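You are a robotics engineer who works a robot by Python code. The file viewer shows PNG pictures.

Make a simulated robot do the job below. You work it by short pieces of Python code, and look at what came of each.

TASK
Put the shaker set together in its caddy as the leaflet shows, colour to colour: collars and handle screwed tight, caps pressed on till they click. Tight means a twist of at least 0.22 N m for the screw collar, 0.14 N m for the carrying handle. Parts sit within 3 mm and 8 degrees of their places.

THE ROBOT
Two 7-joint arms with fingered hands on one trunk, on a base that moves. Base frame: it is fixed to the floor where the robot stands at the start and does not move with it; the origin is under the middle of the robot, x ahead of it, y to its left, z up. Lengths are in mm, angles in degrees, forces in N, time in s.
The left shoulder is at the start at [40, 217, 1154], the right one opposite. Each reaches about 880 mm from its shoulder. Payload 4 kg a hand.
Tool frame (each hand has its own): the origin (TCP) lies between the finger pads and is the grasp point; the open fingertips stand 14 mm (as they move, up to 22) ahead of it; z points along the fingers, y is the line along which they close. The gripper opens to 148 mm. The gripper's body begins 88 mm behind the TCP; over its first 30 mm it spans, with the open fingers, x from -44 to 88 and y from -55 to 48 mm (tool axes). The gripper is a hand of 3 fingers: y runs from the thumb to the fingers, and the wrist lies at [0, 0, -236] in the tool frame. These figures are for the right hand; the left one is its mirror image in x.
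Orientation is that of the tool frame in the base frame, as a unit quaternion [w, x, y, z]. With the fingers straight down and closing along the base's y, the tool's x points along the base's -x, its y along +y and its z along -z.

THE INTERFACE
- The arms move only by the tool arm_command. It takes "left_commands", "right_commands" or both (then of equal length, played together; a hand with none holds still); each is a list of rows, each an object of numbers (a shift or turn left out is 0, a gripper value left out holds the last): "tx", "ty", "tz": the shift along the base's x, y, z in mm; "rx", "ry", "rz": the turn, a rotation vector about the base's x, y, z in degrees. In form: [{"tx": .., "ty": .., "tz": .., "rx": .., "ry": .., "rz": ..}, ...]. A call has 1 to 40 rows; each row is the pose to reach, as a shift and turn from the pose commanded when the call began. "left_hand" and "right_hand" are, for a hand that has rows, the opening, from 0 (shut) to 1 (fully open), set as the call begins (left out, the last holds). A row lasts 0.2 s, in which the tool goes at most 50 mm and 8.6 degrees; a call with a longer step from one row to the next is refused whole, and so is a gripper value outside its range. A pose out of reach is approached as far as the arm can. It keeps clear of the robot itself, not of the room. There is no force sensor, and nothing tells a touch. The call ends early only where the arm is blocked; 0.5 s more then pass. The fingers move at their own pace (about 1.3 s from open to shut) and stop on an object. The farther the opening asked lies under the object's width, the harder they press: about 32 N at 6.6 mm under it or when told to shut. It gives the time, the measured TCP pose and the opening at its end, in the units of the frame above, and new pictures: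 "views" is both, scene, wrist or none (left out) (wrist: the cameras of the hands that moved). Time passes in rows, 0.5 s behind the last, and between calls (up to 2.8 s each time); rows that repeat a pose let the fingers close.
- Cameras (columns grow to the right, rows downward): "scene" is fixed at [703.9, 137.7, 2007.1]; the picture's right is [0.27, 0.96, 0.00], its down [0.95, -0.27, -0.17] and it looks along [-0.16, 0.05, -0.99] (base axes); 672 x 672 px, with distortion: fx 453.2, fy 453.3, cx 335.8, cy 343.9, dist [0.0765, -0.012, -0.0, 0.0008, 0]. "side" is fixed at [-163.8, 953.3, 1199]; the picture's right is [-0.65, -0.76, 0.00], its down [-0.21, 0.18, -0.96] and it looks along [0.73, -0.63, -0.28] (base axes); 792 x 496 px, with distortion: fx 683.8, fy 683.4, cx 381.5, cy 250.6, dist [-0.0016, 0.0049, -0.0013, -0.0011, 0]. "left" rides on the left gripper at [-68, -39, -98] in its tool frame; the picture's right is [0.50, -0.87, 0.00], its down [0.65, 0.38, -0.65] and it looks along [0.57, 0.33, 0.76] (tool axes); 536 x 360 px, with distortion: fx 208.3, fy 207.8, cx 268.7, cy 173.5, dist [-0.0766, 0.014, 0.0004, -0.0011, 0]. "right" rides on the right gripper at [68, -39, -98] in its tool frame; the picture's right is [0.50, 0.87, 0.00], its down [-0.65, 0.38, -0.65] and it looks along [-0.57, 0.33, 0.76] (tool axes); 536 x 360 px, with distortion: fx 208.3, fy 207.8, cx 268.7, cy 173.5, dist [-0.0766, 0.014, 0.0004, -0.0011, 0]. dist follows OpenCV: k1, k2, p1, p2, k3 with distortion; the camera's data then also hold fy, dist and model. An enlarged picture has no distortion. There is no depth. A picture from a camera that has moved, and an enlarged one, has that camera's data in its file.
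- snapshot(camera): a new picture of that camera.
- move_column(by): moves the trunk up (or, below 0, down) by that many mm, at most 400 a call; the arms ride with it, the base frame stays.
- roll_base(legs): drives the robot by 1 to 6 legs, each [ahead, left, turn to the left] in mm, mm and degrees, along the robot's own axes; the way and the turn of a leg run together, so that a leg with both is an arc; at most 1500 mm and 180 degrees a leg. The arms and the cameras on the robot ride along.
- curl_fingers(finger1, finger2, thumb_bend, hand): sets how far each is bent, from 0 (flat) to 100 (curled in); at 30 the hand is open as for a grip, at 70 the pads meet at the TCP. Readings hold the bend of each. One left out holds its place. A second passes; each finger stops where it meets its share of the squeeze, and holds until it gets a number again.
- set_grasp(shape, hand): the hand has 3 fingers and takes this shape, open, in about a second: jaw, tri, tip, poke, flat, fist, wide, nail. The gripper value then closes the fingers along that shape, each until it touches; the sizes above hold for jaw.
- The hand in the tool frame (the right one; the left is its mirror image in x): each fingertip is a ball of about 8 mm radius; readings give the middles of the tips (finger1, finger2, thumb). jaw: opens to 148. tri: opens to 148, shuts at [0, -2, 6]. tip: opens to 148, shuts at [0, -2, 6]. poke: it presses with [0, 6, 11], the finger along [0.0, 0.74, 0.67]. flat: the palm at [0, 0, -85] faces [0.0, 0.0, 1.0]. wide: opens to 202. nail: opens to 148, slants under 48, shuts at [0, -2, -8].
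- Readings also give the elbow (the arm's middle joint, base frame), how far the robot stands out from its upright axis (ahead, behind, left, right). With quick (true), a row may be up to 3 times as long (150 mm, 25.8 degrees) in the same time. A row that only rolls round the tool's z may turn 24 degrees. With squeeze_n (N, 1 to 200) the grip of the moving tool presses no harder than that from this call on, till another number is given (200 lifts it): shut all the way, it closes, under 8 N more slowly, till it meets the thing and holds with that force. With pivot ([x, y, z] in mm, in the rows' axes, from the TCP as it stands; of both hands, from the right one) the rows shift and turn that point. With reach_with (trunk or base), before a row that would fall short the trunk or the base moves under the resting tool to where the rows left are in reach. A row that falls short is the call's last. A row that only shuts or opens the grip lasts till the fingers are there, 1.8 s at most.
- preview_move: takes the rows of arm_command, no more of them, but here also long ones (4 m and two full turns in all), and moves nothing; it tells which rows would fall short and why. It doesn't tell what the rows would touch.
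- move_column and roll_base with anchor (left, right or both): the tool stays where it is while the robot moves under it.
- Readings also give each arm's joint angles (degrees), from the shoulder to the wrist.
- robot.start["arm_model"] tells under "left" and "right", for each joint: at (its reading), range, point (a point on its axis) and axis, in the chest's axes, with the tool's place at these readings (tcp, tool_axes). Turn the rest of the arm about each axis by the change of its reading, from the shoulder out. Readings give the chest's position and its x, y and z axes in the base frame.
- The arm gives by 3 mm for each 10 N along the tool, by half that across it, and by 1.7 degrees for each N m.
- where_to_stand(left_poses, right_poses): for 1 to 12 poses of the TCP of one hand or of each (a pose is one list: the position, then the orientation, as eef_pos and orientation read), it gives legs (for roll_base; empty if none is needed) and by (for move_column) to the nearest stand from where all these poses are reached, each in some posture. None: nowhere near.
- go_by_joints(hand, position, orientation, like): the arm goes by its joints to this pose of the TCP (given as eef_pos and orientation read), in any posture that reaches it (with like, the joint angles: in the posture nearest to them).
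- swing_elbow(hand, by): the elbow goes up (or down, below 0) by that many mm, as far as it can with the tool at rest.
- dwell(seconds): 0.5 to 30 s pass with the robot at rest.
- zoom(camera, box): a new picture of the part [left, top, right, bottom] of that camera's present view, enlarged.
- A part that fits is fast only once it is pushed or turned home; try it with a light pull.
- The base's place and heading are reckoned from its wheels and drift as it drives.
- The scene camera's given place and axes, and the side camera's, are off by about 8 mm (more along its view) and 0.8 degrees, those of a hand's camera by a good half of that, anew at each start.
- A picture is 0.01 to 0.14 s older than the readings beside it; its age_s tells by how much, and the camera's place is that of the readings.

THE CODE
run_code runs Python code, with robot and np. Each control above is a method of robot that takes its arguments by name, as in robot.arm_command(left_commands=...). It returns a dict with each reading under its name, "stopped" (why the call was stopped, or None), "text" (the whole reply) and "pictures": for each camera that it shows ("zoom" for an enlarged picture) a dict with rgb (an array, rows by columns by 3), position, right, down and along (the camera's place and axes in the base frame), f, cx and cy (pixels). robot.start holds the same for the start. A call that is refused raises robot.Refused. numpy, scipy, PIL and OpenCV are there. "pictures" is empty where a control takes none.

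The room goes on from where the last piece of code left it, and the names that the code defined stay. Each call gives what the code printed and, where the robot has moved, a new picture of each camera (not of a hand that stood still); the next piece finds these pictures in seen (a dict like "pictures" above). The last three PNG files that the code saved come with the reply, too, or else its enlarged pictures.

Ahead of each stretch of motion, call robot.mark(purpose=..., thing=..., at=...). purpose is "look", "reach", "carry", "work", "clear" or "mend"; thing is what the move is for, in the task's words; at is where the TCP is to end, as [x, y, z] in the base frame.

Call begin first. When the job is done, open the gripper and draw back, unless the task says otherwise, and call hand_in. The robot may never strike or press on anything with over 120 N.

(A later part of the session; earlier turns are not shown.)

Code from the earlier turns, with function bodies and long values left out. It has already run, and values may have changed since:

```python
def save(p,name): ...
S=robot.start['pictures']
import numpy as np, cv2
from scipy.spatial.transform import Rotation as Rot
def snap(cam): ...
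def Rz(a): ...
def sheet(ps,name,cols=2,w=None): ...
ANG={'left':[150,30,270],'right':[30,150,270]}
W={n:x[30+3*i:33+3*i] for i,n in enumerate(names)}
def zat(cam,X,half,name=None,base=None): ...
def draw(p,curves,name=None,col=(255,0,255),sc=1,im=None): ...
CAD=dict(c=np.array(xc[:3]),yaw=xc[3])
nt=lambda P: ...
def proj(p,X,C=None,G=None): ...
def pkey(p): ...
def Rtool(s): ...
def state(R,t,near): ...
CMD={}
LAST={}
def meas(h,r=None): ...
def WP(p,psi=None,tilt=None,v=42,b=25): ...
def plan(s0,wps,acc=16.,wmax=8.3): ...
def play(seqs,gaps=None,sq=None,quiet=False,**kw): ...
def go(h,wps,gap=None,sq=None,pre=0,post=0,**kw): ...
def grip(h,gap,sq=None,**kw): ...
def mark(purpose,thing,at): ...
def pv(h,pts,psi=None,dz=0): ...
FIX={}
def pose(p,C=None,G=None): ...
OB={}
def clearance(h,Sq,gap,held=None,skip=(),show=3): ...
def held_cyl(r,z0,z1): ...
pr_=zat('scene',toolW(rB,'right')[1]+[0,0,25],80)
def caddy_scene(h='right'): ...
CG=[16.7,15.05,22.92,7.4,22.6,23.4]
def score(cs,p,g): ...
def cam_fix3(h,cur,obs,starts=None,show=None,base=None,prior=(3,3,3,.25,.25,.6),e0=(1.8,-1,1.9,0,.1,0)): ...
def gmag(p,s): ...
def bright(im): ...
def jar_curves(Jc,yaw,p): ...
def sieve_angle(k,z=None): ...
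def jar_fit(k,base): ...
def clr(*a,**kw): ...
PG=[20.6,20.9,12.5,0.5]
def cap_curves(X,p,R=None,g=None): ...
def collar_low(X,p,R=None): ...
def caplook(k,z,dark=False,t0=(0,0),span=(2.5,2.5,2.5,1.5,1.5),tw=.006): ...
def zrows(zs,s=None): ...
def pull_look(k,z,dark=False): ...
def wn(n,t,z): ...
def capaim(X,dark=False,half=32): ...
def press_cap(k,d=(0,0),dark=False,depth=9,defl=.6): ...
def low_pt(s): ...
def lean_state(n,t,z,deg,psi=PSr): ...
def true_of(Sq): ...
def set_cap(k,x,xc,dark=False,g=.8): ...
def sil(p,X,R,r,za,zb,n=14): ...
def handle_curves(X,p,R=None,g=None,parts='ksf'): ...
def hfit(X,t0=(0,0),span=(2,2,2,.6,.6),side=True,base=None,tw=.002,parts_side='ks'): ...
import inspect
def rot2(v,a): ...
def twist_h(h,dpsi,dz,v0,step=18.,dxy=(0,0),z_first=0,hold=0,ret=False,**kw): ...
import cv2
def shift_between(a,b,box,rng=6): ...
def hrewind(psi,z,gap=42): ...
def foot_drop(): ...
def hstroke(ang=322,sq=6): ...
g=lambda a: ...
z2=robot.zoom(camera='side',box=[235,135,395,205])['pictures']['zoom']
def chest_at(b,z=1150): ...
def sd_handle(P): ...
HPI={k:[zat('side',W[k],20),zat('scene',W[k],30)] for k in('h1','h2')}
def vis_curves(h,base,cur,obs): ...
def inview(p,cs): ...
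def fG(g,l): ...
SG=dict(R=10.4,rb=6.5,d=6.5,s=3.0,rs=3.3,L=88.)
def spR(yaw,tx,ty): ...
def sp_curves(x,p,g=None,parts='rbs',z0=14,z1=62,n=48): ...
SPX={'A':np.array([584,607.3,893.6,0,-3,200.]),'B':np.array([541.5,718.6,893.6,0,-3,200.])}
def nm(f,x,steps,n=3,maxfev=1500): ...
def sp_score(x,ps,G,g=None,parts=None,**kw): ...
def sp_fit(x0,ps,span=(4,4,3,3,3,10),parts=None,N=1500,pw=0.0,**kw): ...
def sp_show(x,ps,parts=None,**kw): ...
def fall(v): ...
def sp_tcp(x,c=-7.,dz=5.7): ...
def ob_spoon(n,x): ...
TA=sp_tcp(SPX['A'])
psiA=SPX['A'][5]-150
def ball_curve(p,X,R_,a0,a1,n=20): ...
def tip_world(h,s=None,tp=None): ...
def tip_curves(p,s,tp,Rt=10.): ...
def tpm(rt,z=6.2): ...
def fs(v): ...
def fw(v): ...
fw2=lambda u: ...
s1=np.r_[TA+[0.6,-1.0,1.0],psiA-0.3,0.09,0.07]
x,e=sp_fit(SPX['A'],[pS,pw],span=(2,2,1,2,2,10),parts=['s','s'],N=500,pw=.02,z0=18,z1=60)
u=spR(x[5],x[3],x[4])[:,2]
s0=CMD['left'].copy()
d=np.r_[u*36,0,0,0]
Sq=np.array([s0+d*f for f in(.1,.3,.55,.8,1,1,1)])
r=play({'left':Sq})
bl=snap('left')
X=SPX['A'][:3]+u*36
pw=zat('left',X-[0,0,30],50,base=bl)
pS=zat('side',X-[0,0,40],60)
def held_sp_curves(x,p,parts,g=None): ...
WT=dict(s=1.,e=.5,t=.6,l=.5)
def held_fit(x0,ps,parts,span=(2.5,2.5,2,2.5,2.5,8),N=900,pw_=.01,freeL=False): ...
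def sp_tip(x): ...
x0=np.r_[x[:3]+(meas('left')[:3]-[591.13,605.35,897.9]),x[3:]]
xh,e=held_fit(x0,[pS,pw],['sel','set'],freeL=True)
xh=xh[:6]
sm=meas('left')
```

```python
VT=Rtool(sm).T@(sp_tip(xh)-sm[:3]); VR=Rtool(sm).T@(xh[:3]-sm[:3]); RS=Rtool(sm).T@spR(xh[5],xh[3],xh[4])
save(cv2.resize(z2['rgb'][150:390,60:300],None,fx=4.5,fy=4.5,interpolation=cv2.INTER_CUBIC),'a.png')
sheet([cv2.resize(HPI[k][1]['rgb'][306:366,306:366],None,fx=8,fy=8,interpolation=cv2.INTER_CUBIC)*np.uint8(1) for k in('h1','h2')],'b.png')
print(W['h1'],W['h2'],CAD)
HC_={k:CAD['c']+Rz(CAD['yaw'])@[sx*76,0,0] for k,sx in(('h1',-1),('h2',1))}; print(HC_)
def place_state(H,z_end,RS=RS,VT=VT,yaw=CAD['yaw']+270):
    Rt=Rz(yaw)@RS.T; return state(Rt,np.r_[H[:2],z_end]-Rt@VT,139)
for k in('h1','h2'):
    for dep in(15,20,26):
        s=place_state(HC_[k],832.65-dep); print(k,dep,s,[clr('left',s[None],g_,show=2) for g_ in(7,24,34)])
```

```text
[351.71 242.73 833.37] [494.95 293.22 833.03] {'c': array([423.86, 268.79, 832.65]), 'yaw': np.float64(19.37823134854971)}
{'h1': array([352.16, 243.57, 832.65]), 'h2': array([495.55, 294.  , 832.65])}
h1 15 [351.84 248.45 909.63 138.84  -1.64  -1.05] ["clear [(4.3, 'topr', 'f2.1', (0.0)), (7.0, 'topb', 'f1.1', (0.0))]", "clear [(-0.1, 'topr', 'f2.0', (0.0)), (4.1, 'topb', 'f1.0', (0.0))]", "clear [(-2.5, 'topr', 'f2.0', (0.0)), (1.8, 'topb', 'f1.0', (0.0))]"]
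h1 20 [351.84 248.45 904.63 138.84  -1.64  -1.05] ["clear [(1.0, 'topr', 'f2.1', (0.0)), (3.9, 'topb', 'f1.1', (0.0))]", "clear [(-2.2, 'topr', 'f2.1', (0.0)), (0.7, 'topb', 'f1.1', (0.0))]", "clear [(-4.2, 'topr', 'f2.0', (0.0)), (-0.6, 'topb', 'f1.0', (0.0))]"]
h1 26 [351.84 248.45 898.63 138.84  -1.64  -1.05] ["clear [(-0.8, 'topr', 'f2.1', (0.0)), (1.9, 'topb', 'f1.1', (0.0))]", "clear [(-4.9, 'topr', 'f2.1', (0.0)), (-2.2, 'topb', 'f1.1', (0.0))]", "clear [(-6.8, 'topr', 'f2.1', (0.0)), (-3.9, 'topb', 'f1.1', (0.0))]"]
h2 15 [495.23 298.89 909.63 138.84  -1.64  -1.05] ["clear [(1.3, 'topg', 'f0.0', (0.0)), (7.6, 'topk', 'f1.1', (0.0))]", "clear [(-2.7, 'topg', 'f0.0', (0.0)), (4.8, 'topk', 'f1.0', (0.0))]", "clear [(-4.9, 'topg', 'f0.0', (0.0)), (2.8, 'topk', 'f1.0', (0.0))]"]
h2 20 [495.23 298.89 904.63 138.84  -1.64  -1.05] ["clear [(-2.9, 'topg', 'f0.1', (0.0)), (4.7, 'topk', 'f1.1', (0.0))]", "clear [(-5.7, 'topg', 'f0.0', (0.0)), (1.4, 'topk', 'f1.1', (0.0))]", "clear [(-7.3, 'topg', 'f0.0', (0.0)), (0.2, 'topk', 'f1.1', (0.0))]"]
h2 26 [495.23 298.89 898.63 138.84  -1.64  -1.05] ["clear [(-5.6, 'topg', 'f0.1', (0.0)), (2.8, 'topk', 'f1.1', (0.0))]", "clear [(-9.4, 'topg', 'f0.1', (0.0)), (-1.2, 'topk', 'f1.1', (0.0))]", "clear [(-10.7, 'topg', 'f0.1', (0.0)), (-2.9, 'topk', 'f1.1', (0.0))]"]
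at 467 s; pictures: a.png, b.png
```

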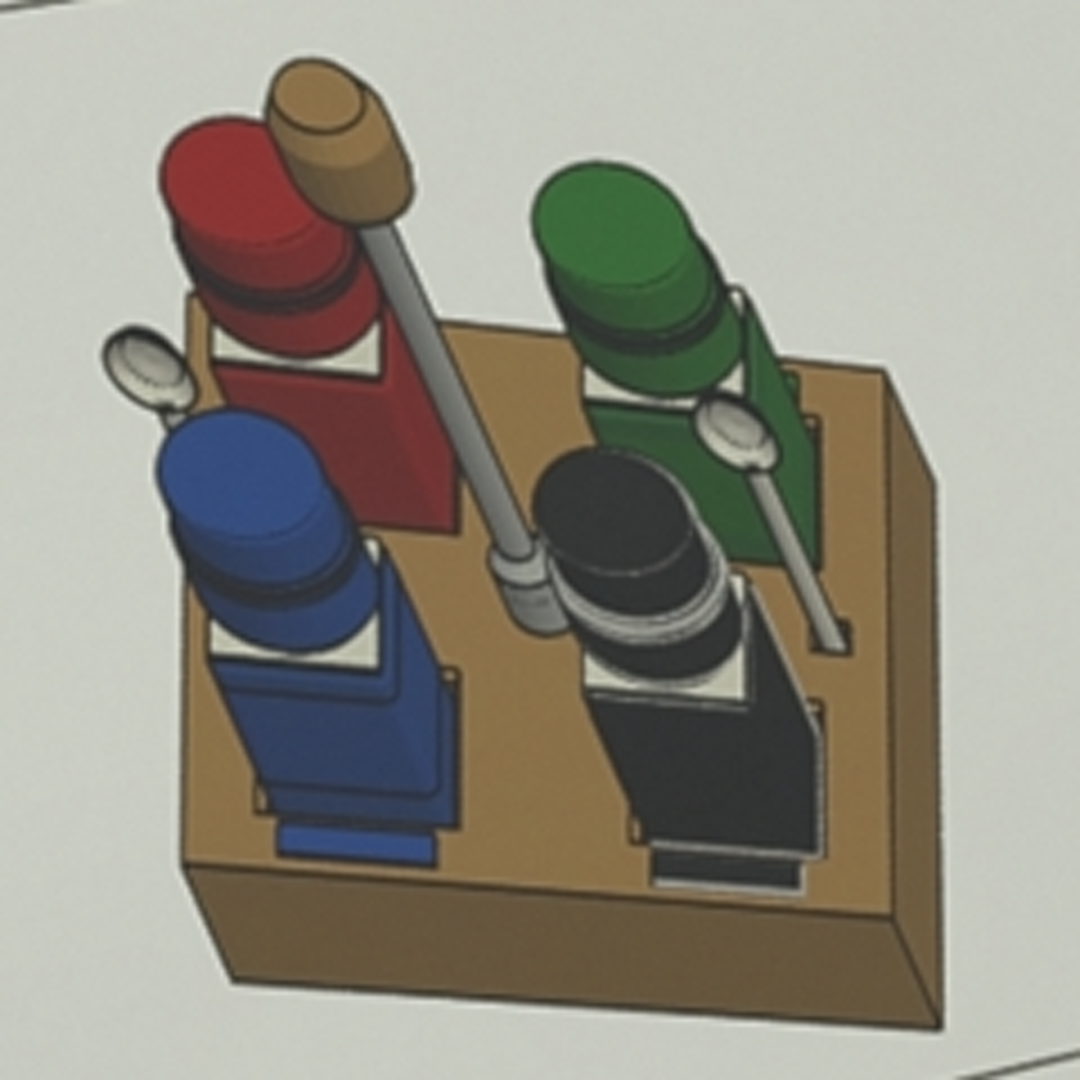

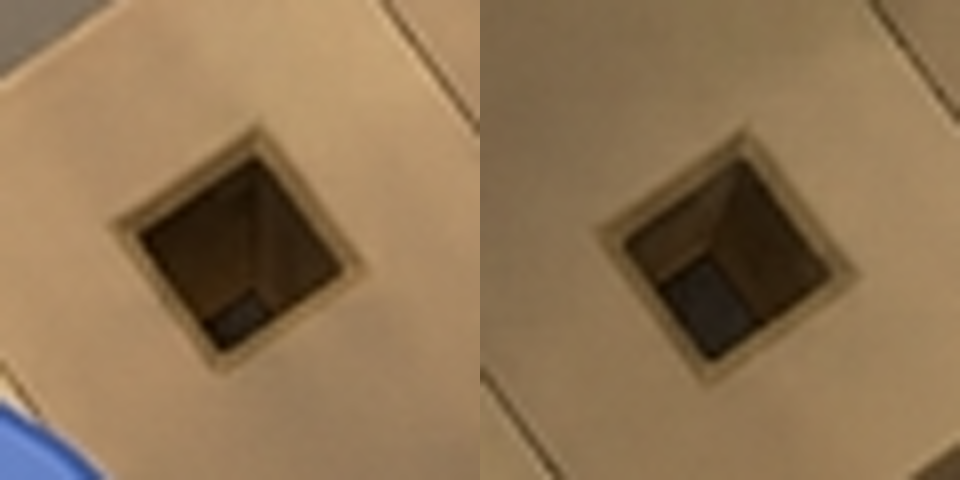

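```python
pF=zat('side',sm[:3]+[0,0,10],30)
Rm=Rtool(sm); 
ims=[]
im=pF['rgb'].copy()
e=Rm@np.array([np.cos(np.radians(30)),np.sin(np.radians(30)),0]); print('az of finger2',np.degrees(np.arctan2(e[1],e[0])))
cands={a:np.degrees(np.arctan2(*(Rm@np.array([np.cos(np.radians(a)),np.sin(np.radians(a)),0]))[1::-1]))%360 for a in ANG['left']}; print(cands)
tps=np.array(LAST['r']['left_fingertips']); print([np.degrees(np.arctan2(*(Rm@t)[1::-1]))%360 for t in tps])
e=Rz(sm[3]+30)@[1,0,0]
for rr in range(0,70,10):
    for zz in range(-20,70,10):
        u=proj(pF,sm[:3]+e*rr+[0,0,zz])[0]; cv2.circle(im,(int(u[0]),int(u[1])),2,(255,0,255) if (rr,zz)!=(0,0) else (255,255,0),-1)
save(cv2.resize(im[40:400,130:560],None,fx=2.4,fy=2.4,interpolation=cv2.INTER_CUBIC),'a.png')
print(PG,CG,[ (q,W['P'+q],OB['top'+q](np.array([W['P'+q]+[30,0,-5]]))) for q in 'grkb'])
```

```text
az of finger2 -158.39667176295836
{150: np.float64(81.60317241610441), 30: np.float64(201.60332823704164), 270: np.float64(321.6031441287261)}
[np.float64(83.57244476916144), np.float64(201.6311932666135), np.float64(322.64864023329324)]
[21.0, 21.25, 12.6, 0.5] [16.7, 15.05, 22.92, 7.4, 22.6, 23.4] [('g', array([453.  , 330.35, 907.2 ]), array([6.6])), ('r', array([362.45, 298.82, 907.2 ]), array([6.6])), ('k', array([485.03, 239.85, 907.2 ]), array([6.6])), ('b', array([394.76, 207.6 , 907.2 ]), array([6.6]))]
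at 467 s; pictures: a.png
```

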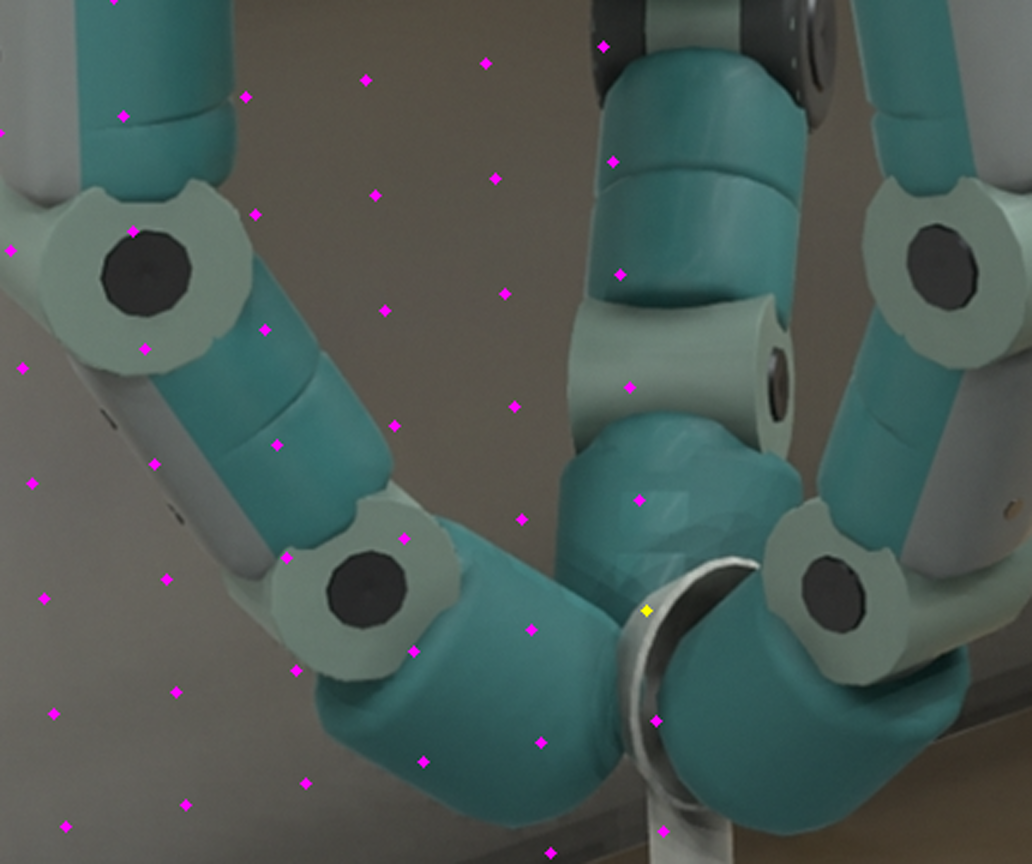

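```python
def cad(x,y,z): return np.r_[(CAD['c']+Rz(CAD['yaw'])@[x,y,0])[:2],z]
def lean_R(lx,ly):
    """top leans lx, ly degrees toward the caddy's +x, +y"""
    d=Rz(CAD['yaw'])@[lx,ly,0]; return Rot.from_rotvec(np.radians([-d[1],d[0],0])).as_matrix()
def place_state(H,z_end,ln=(0,0),dyaw=0):
    L_=lean_R(*ln); Rt=L_@Rz(CAD['yaw']+270+dyaw)@RS.T; u=L_[:,2]; E=np.r_[H[:2],820.]+u*(z_end-820)/u[2]
    return state(Rt,E-Rt@VT,139)
H1=(HC_['h1']+W['h1'])/2; H2=(HC_['h2']+W['h2'])/2; LN=(-1.5,-1.)
sH=place_state(H1,838,LN); print(sH,place_state(H1,806,LN))
stem=np.array([VT+(Rtool(sm).T@spR(xh[5],xh[3],xh[4])[:,2])*z for z in np.arange(0,80,5)])
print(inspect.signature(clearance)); 
HS=np.vstack([stem+[3.3*np.cos(a),3.3*np.sin(a),0] for a in np.radians(np.arange(0,360,60))])
wpsL=[WP([540,560,948],62,v=40,b=50),WP(cad(-103,105,944),122,tilt=sH[4:],v=34,b=45),WP(cad(-94,22,938),137,tilt=sH[4:],v=18,b=14),WP(sH[:3]+[0,0,3],sH[3],tilt=sH[4:],v=9,b=2),WP(sH[:3],sH[3],tilt=sH[4:],v=4)]
Sq=plan(CMD['left'],wpsL); print(len(Sq)); print(clr('left',np.vstack([CMD['left'],Sq]),8,held=HS,show=6))
print(pv('left',[Sq[i] for i in range(0,len(Sq),4)]+[Sq[-1],place_state(H1,806,LN)]))
print(np.round(Sq,1))
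```

```text
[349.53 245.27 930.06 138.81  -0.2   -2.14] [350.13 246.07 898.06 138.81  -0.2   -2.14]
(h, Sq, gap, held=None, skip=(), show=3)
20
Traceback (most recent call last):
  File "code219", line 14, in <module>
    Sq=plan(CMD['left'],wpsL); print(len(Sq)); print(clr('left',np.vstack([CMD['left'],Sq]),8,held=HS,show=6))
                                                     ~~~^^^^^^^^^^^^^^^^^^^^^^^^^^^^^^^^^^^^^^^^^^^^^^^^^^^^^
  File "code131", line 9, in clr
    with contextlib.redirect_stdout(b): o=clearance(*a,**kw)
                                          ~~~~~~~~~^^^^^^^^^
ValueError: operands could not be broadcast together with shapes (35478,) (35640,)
at 467 s; pictures: none, as the robot has not moved
```

```python
t_=held_cyl(3,0,10); print(type(t_),[np.shape(a) for a in t_] if isinstance(t_,(tuple,list)) else t_.shape)
HSs=(stem,np.full(len(stem),3.4))
print(clr('left',np.vstack([CMD['left'],Sq]),8,held=HSs,show=6))
print(pv('left',[Sq[i] for i in range(0,len(Sq),4)]+[Sq[-1],place_state(H1,806,LN)]))
print(np.round(Sq,1))
```

```text
<class 'tuple'> [(90, 3), (90,)]
clear [(1.9, 'caddy', 'held', (20.0)), (12.9, 'bar', 'held', (0.0)), (17.5, 'jr', 'held', (16.8)), (17.9, 'topr', 'f2.0', (20.0)), (20.3, 'handle', 'f2.2', (20.0)), (20.8, 'topb', 'f1.0', (20.0))]
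left hand would fall short: row 4, 5 (row 4: joint 4 at its end (1 is at the shoulder); short by 51.0 mm and 10.0 degrees; another posture of the arm reaches the last pose; with reach_with the robot looks for a place from which the rows are in reach)
[[578.8 595.8 936.3  53.9  -0.   -0.1]
 [556.5 575.3 942.7  58.6  -0.   -0.2]
 [529.3 550.3 946.7  64.7  -0.   -0.4]
 [503.7 526.9 947.4  70.8  -0.1  -0.6]
 [478.8 504.2 947.   76.8  -0.1  -0.8]
 [453.9 481.5 946.6  82.8  -0.1  -1. ]
 [429.  458.8 946.2  88.8  -0.1  -1.2]
 [404.2 436.1 945.8  94.8  -0.1  -1.3]
 [379.3 413.4 945.4 100.9  -0.1  -1.5]
 [354.4 390.7 945.  106.9  -0.2  -1.7]
 [329.5 368.  944.6 112.9  -0.2  -1.9]
 [309.8 345.2 944.  118.7  -0.2  -2. ]
 [303.6 320.4 942.7 124.4  -0.2  -2.1]
 [307.9 300.4 941.3 128.6  -0.2  -2.1]
 [315.5 284.2 940.1 131.8  -0.2  -2.1]
 [323.2 268.3 938.8 135.   -0.2  -2.1]
 [331.8 257.1 937.1 137.1  -0.2  -2.1]
 [339.7 251.2 935.3 138.   -0.2  -2.1]
 [347.2 246.7 933.6 138.6  -0.2  -2.1]
 [349.5 245.3 930.1 138.8  -0.2  -2.1]]
at 467 s; pictures: scene, side
```

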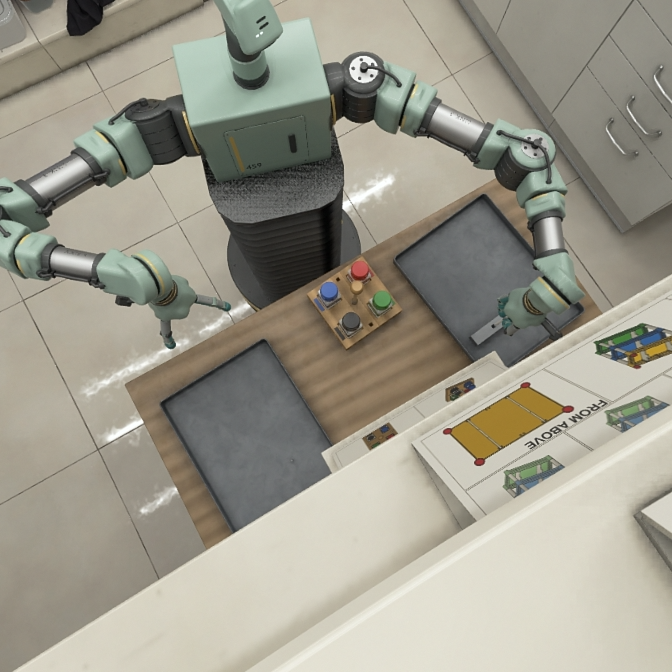

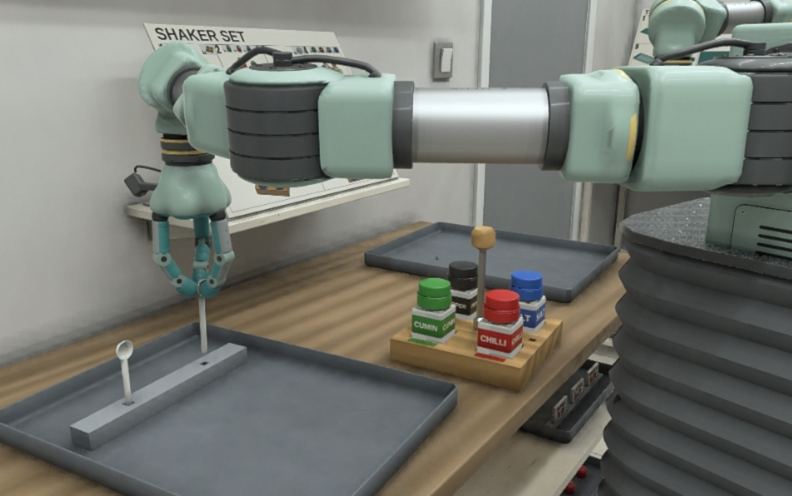

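```python
wpsL=[WP([545,548,962],64,v=40,b=40),WP([420,370,1016],112,tilt=sH[4:],v=38,b=45),WP(sH[:3]+[0.5,2,88],136,tilt=sH[4:],v=24,b=24),WP(place_state(H1,850,LN)[:3],sH[3],tilt=sH[4:],v=20,b=3),WP(sH[:3],sH[3],tilt=sH[4:],v=7)]
Sq=plan(CMD['left'],wpsL); print(len(Sq)); print(clr('left',np.vstack([CMD['left'],Sq]),8,held=HSs,show=6))
print(pv('left',list(Sq)+[place_state(H1,806,LN)]))
print(np.round(np.c_[Sq[:,:4],[nt(s[:3])[0] for s in Sq]],0))
```

```text
20
clear [(1.9, 'caddy', 'held', (20.0)), (12.9, 'bar', 'held', (0.0)), (14.4, 'topr', 'held', (12.0)), (20.3, 'handle', 'f2.2', (20.0)), (20.8, 'topb', 'f1.0', (20.0)), (21.3, 'jb', 'held', (19.2))]
every row is in reach
[[ 581.  595.  939.   54.  710.]
 [ 564.  572.  950.   59.  688.]
 [ 542.  543.  962.   66.  660.]
 [ 521.  514.  972.   73.  632.]
 [ 500.  484.  981.   81.  604.]
 [ 480.  455.  990.   89.  577.]
 [ 459.  425.  999.   97.  550.]
 [ 438.  396. 1008.  105.  522.]
 [ 421.  369. 1013.  112.  499.]
 [ 406.  345. 1016.  117.  479.]
 [ 394.  324. 1017.  121.  462.]
 [ 382.  304. 1017.  125.  445.]
 [ 371.  283. 1017.  129.  429.]
 [ 359.  263. 1017.  133.  413.]
 [ 351.  249. 1006.  136.  401.]
 [ 350.  246.  986.  137.  400.]
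 [ 350.  246.  967.  138.  399.]
 [ 349.  245.  947.  139.  399.]
 [ 349.  245.  937.  139.  399.]
 [ 350.  245.  930.  139.  399.]]
at 467 s; pictures: scene, side
```

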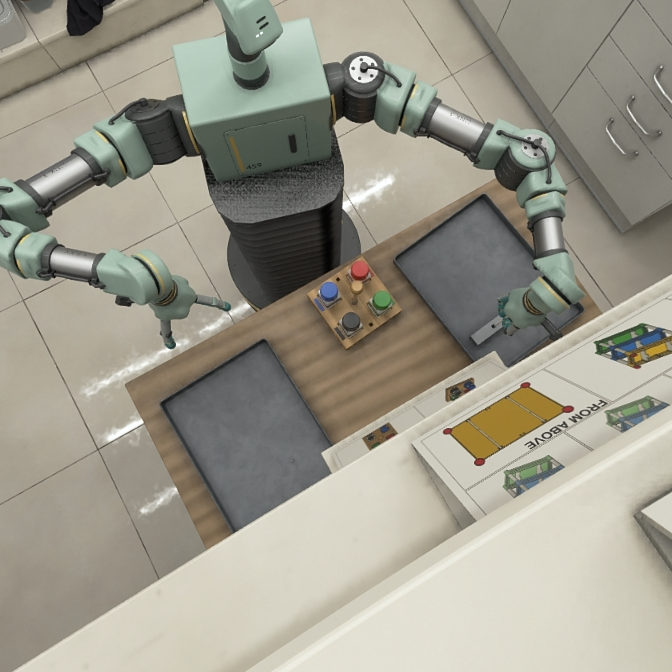

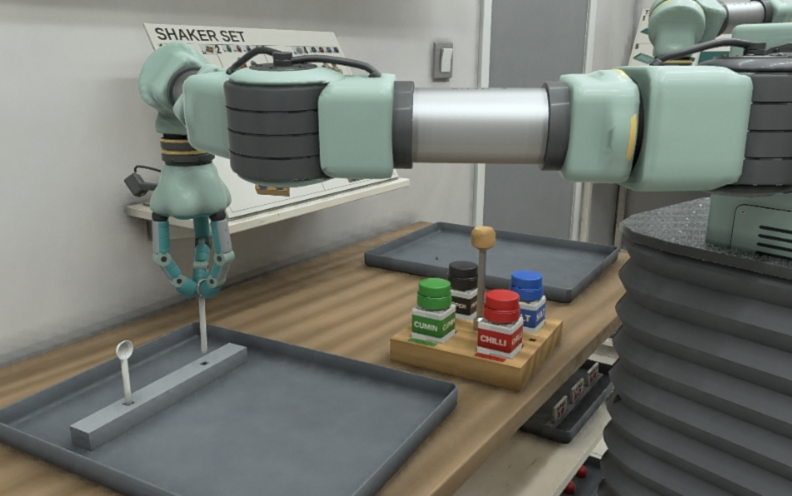

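```python
mark('carry','spoon',place_state(H1,806,LN)[:3])
r=go('left',wpsL,post=2)
bl=snap('left'); S['side']=snap('side'); sm=meas('left')
pw=zat('left',H1+[0,0,25],40,base=bl); pS=zat('side',H1+[0,0,45],60)
save(pw['rgb'],'a.png'); save(pS['rgb'],'b.png'); print(r['left_fingertips'])
```

```text
left t=472.1 at [350.2  242.57 931.7  138.84  -0.22  -1.88] err [ 0.67 -2.7   1.64  0.03 -0.02  0.26] gap 7.2 tip r [ 8.71 12.23  9.91] z [5.7 6.1 4.6] q [80.0, 28.1, -73.1, 136.4, -138.4, 132.9, 108.9] 
[[-7.4, 4.6, 5.7], [10.6, 6.1, 6.1], [-0.4, -9.9, 4.6]]
at 472 s; pictures: scene, left, side, a.png, b.png
```

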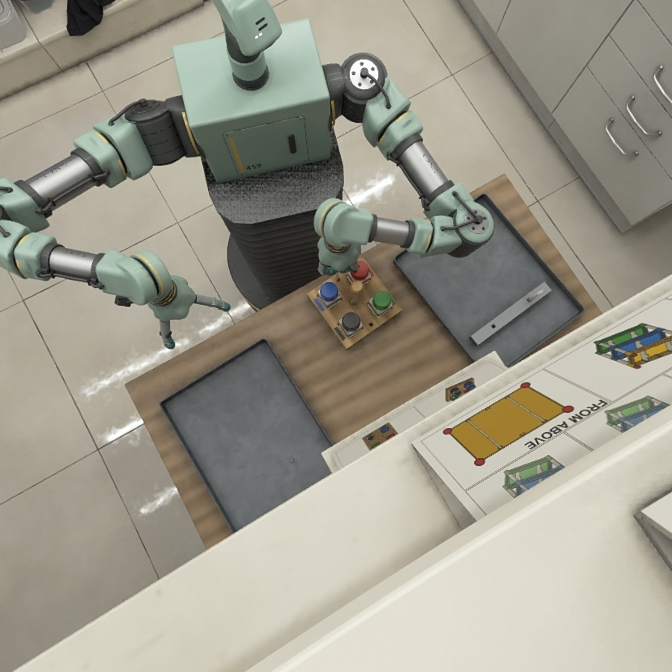

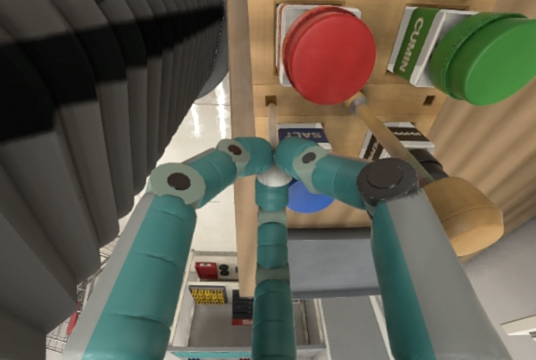

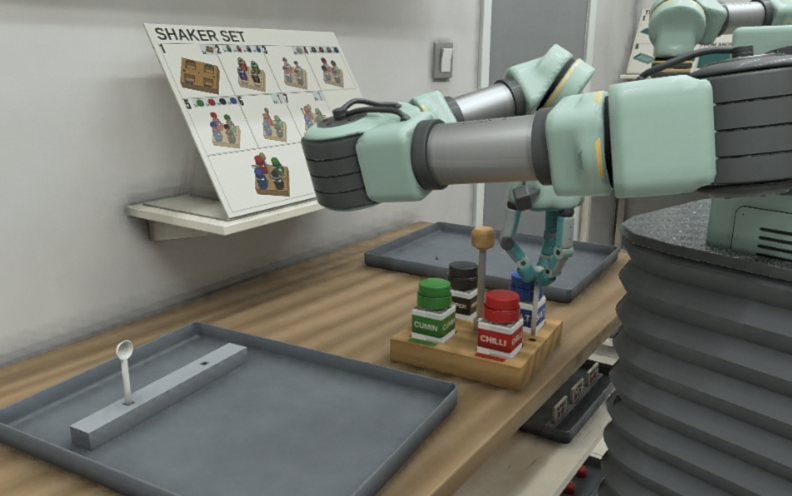

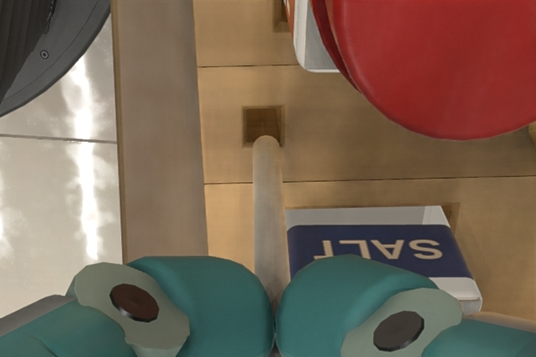

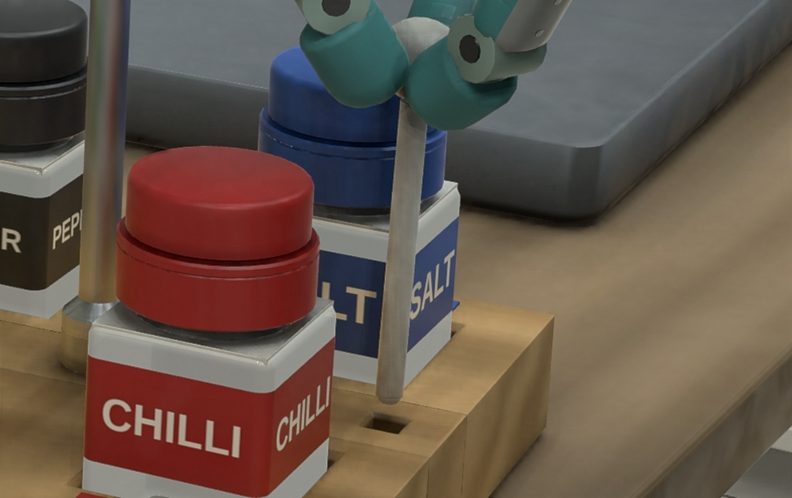

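```python
def hole_curves(H,half=5.5): 
    R=Rz(CAD['yaw']); cs=[H+R@[sx*half,sy*half,0] for sx,sy in((1,1),(-1,1),(-1,-1),(1,-1))]
    return [np.linspace(cs[i],cs[(i+1)%4],8)[1:-1] for i in range(4)]
def fix_left(e0=(0,0,0,0,0,0)):
    cur,obs=caddy_scene('left'); cur=[c for c in cur if np.linalg.norm(c.mean(0)[:2]-CAD['c'][:2])>3 or len(c)>20]; obs.append(OB['handle'])
    base,e=cam_fix3('left',cur,obs,e0=e0); return base,e
def sp_pred(s):
    R=Rtool(s)@RS; yaw=np.degrees(np.arctan2(R[1,0],R[0,0]))%360; u=R[:,2]
    return np.r_[s[:3]+Rtool(s)@VR,-np.degrees(np.arcsin(u[1])),np.degrees(np.arcsin(u[0])),yaw]
def cad_of(v): return Rz(-CAD['yaw'])@v
def look_spoon(H,side=True,zmid=25,parts=('se','set'),fixit=True):
    global bl,pw,pS,sm
    bl,e=fix_left(); sm=meas('left'); x0=sp_pred(sm); x0[:3]+=e[:3]-np.array([-1.4,.5,.5]); 
    pw=zat('left',H+[0,0,zmid],55,base=bl); ps=[pw]; pa=[parts[1]]
    if side: S['side']=snap('side'); pS=zat('side',H+[0,0,45],60); ps.append(pS); pa.append(parts[0])
    x,sc_=held_fit(x0,ps,pa,span=(2,2,1.5,1.5,1.5,6),N=500,pw_=.02); E=sp_tip(x); u=spR(x[5],x[3],x[4])[:,2]
    print('  pred',x0,'\n  fit ',x,sc_[:3],'\n  end-hole (caddy axes)',cad_of(E-np.r_[H[:2],832.65]),'lean',np.degrees(cad_of(u)[:2]),'yaw err',round(x[5]-CAD['yaw']-270,1))
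    save(cv2.resize(draw(pw,held_sp_curves(x,pw,pa[0])+hole_curves(np.r_[H[:2],832.65])),None,fx=2,fy=2),'a.png')
    if side: save(draw(pS,held_sp_curves(x,pS,pa[1])+hole_curves(np.r_[H[:2],832.65])),'b.png')
    return x,E
x,E=look_spoon(H1)
for p in(pw,pS):
    g_=gmag(p,1.2); f_=lambda v:-score(hole_curves(np.r_[H1[:2]+v[:2],832.65],v[2]),p,g_)
    o=sorted([nm(f_,np.array([a,b,5.4]),[.3,.3,.2],n=2) for a in(-.7,.7) for b in(-.7,.7)],key=lambda a:a[1]); print(p['cam'],'hole offset',cad_of(np.r_[o[0][0][:2],0])[:2],'half',o[0][0][2],o[0][1])
```

```text
fix3 [ 1.28 -2.35 -0.17 -0.1   0.07  0.1 ] n 573 [0.798, 0.798, 0.798, 0.798]
  pred [354.43 231.79 924.66   1.42  -0.82 289.42] 
  fit  [354.19 234.38 923.13   1.64  -0.25 286.04] [2.164, 2.164, 2.138] 
  end-hole (caddy axes) [ 0.58 -3.45  4.82] lean [-0.78 -1.46] yaw err -3.3
left hole offset [0.63 1.35] half 4.073261942529846 -0.9
side hole offset [-0.42  0.53] half 4.067758239409304 -0.8821606678588165
at 472 s; pictures: a.png, b.png
```

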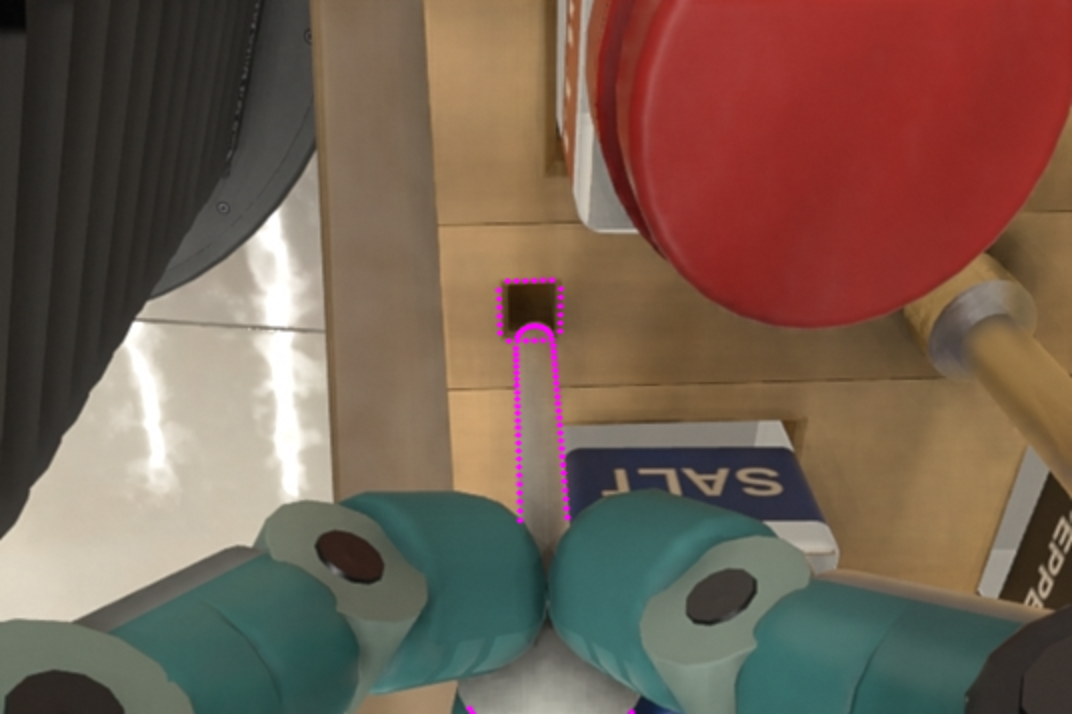

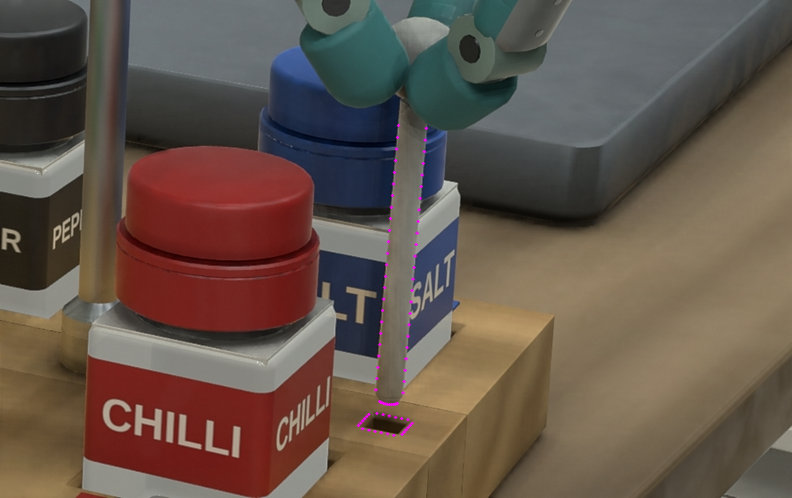

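```python
H1=H1+Rz(CAD['yaw'])@[0.3,0.5,0]
def look_spoon(H,side=True,parts=('se','se','t')):
    global bl,pw,pS,sm,pr_
    bl,e=fix_left(); sm=meas('left'); x0=sp_pred(sm)
    pw=zat('left',H+[0,0,25],45,base=bl); pr_=zat('left',x0[:3],22,base=bl); ps=[pw,pr_]; pa=[parts[1],parts[2]]
    if side: S['side']=snap('side'); pS=zat('side',H+[0,0,45],60); ps.append(pS); pa.append(parts[0])
    x,sc_=held_fit(x0,ps,pa,span=(2.5,2.5,2,1.5,1.5,6),N=600,pw_=.02); E=sp_tip(x); u=spR(x[5],x[3],x[4])[:,2]
    print('  pred',x0,'\n  fit ',x,sc_[:3],'\n  end-hole (caddy axes)',cad_of(E-np.r_[H[:2],832.65]),'lean',np.degrees(cad_of(u)[:2]),'yaw err',round(x[5]-CAD['yaw']-270,1))
    save(np.hstack([draw(pw,held_sp_curves(x,pw,pa[0])+hole_curves(np.r_[H[:2],832.65])),draw(pr_,held_sp_curves(x,pr_,'t'))]),'a.png')
    if side: save(draw(pS,held_sp_curves(x,pS,pa[2])+hole_curves(np.r_[H[:2],832.65])),'b.png')
    return x,E
s0=CMD['left'].copy(); s1=s0.copy(); s1[:3]+=Rz(CAD['yaw'])@[-0.6,3.6,-2.8]
r=play({'left':np.array([(s0+s1)/2,s1,s1,s1])})
x,E=look_spoon(H1)
```

```text
left t=473.5 at [348.81 246.37 927.6  138.84  -0.22  -1.88] err [ 1.04 -2.09  0.34  0.03 -0.02  0.26] gap 7.4 tip r [ 8.71 12.23  9.91] z [5.7 6.1 4.6] q [79.5, 28.7, -73.4, 137.1, -138.8, 132.6, 108.9] 
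  fix3 [ 1.28 -0.75 -0.65 -0.06  0.12  0.05] n 573 [0.811, 0.811, 0.811, 0.811]
  pred [350.35 238.45 921.23   1.42  -0.82 289.42] 
  fit  [353.04 238.52 919.35   0.49   0.69 289.89] [2.671, 2.669, 2.666] 
  end-hole (caddy axes) [-1.56 -0.82  0.96] lean [ 0.49 -0.69] yaw err 0.5
at 473 s; pictures: scene, left, side, a.png, b.png
```

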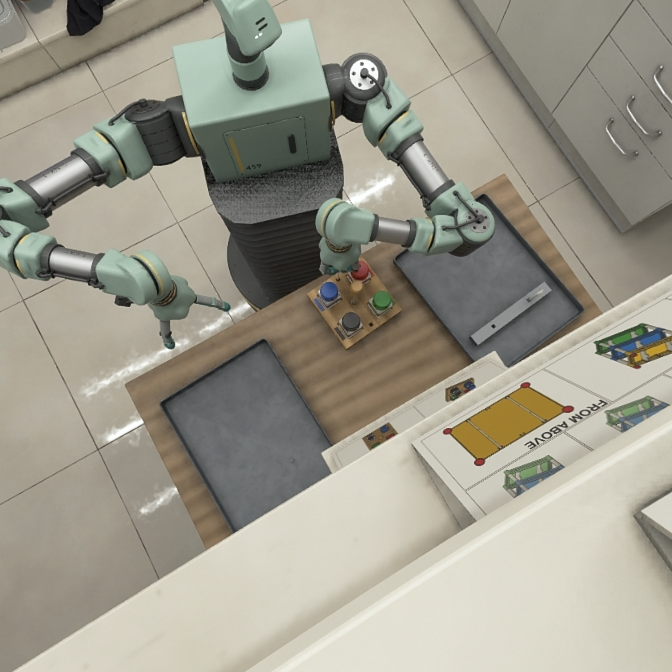

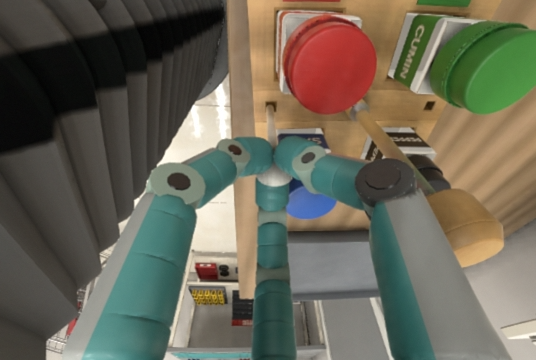

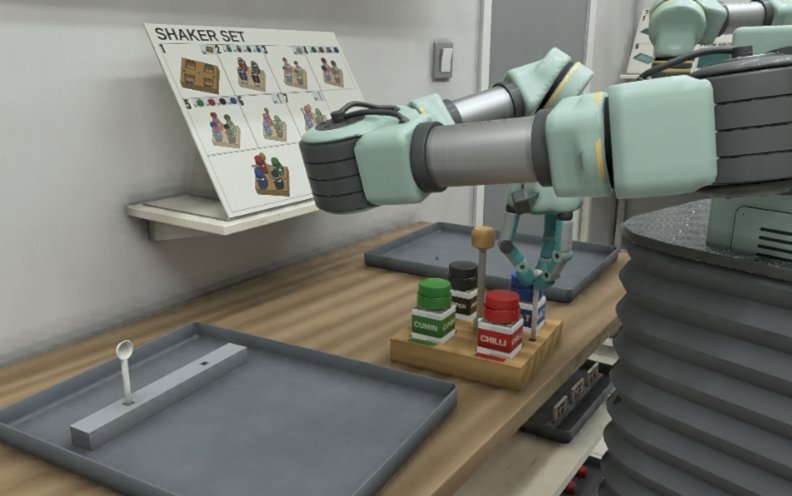

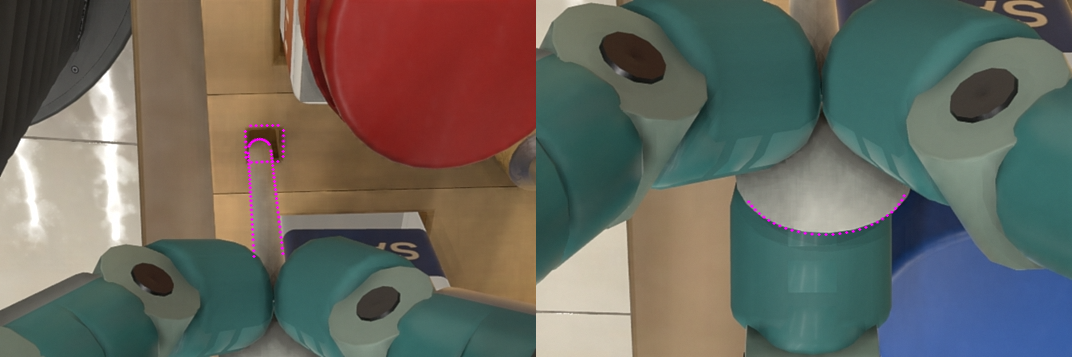

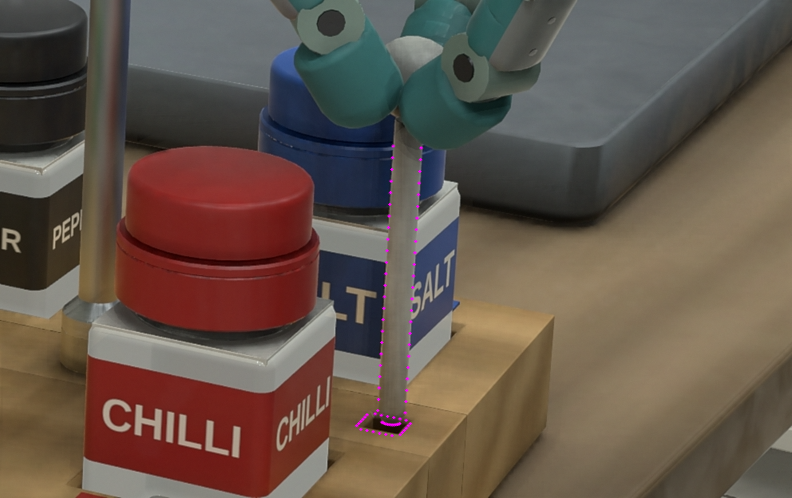

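```python
s0=CMD['left'].copy(); s1=s0.copy(); s1[:3]+=Rz(CAD['yaw'])@[1.1,0.4,0]; s2=s1.copy(); s2[2]-=7.5
r=play({'left':np.array([s1,s1*.7+s2*.3,s1*.3+s2*.7,s2,s2,s2])})
def look_in(H,side=True):
    """stem already in the hole: fit the part that shows"""
    global bl,pw,pS,sm,pr_
    bl,e=fix_left(); sm=meas('left'); x0=sp_pred(sm); x0[2]-=1.2
    pw=zat('left',H+[0,0,25],45,base=bl); pr_=zat('left',x0[:3],22,base=bl); ps=[pw,pr_]; pa=['s','t']
    if side: S['side']=snap('side'); pS=zat('side',H+[0,0,45],60); ps.append(pS); pa.append('s')
    L0=SG['L']; SG['L']=x0[2]-832.65+1
    try:
        x,sc_=held_fit(x0,ps,pa,span=(2.5,2.5,2,2,2,6),N=600,pw_=.02); M=sp_tip(x)
        save(np.hstack([draw(pw,held_sp_curves(x,pw,'s')+hole_curves(np.r_[H[:2],832.65])),draw(pr_,held_sp_curves(x,pr_,'t'))]),'a.png')
        if side: save(draw(pS,held_sp_curves(x,pS,'s')),'b.png')
    finally: SG['L']=L0
    u=spR(x[5],x[3],x[4])[:,2]
    print('  pred',x0,'\n  fit ',x,sc_[:3],'\n  mouth-hole',cad_of(M-np.r_[H[:2],832.65])[:2],'depth',round(832.65-sp_tip(x)[2],1),'lean',np.degrees(cad_of(u)[:2]),'yaw err',round(x[5]-CAD['yaw']-270,1))
    return x
x=look_in(H1)
```

```text
left t=475.3 at [350.02 249.27 920.9  138.84  -0.22  -1.88] err [ 1.35  0.06  1.14  0.03 -0.02  0.26] gap 6.5 tip r [ 8.71 12.23  9.91] z [5.7 6.1 4.6] q [78.8, 29.4, -74.1, 137.1, -139.6, 131.9, 108.7] 
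  fix3 [ 0.75 -1.02  0.68 -0.18  0.12  0.05] n 564 [0.778, 0.778, 0.778, 0.778]
  pred [351.56 241.34 913.33   1.42  -0.82 289.42] 
  fit  [353.32 241.66 913.91  -0.79  -0.39 285.59] [1.808, 1.808, 1.806] 
  mouth-hole [ 0.88 -0.23] depth 4.6 lean [-0.1   0.88] yaw err -3.8
at 475 s; pictures: scene, left, side, a.png, b.png
```

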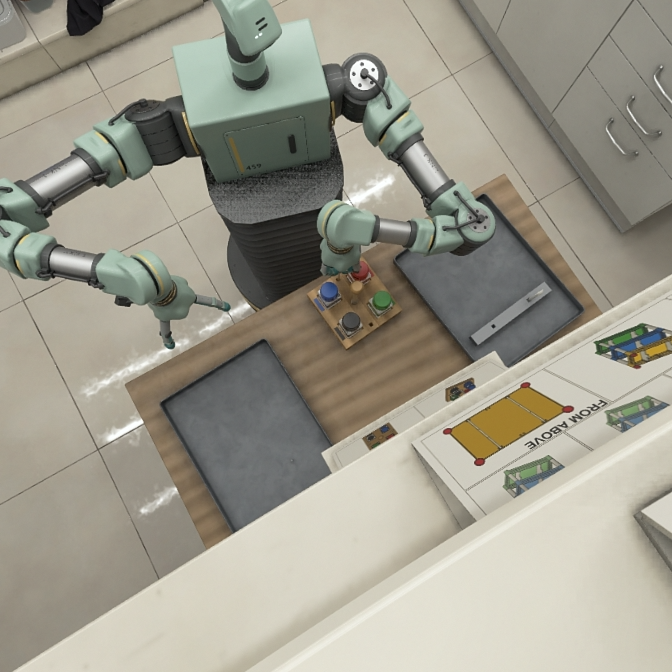

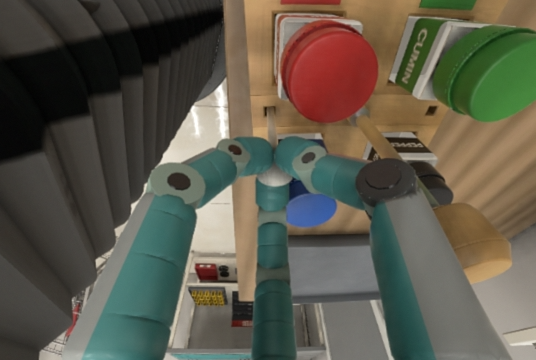

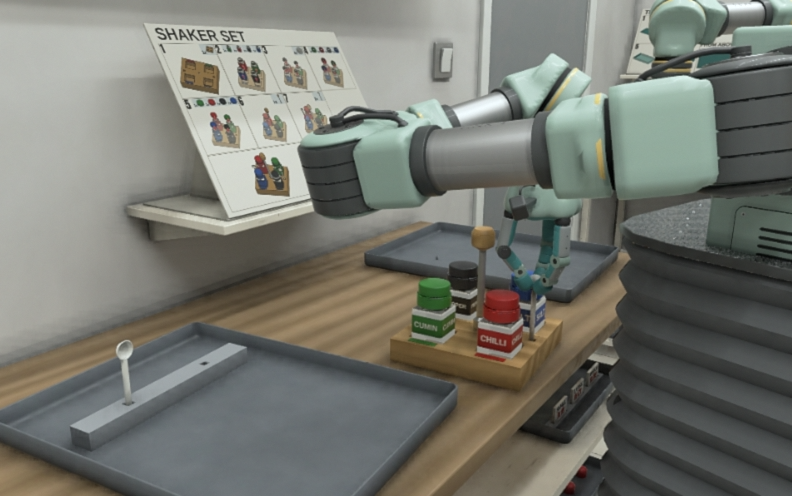

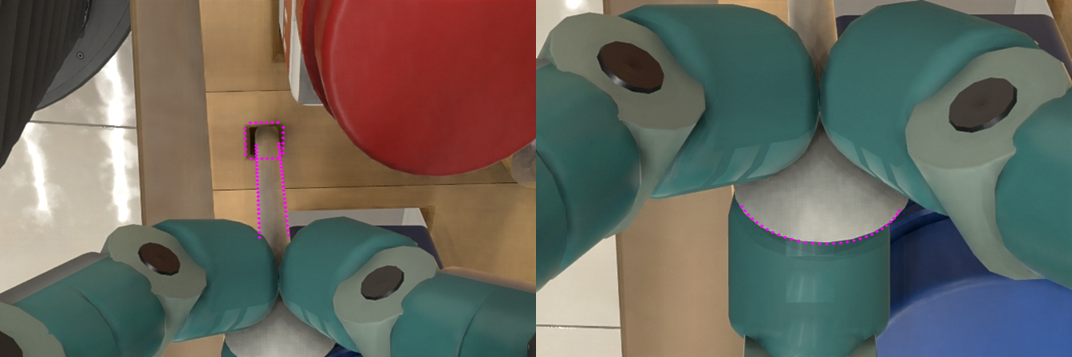

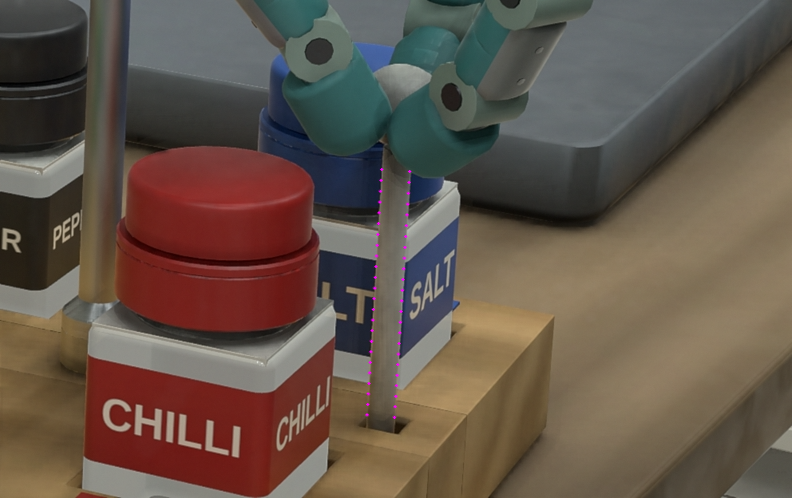

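```python
s0=CMD['left'].copy(); s1=s0.copy(); s1[:3]+=Rz(CAD['yaw'])@[-2.4,-1.8,-21.5]
Sq=np.array([s0+(s1-s0)*f for f in(.15,.4,.62,.8,.92,1,1,1)]); 
for i,f in enumerate((.4,.8,1,1,1,1,1,1)): Sq[i,:2]=s0[:2]+(s1[:2]-s0[:2])*f
r=play({'left':Sq})
x=look_in(H1)
```

```text
left t=477.0 at [346.71 244.78 900.7  138.84  -0.22  -1.88] err [-0.3  -1.93  2.44  0.03 -0.02  0.26] gap 7.0 tip r [ 8.71 12.23  9.91] z [5.7 6.1 4.6] q [76.5, 29.0, -76.5, 137.1, -142.5, 130.4, 109.6] 
  fix3 [-0.79  0.28  0.02 -0.28  0.13  0.14] n 520 [0.741, 0.741, 0.741, 0.741]
  pred [348.25 236.85 893.13   1.42  -0.82 289.42] 
  fit  [351.36 237.74 893.68   0.55  -1.52 286.87] [1.748, 1.748, 1.748] 
  mouth-hole [-0.76 -2.01] depth 24.7 lean [-1.62 -0.01] yaw err -2.5
at 477 s; pictures: scene, left, side, a.png, b.png
```

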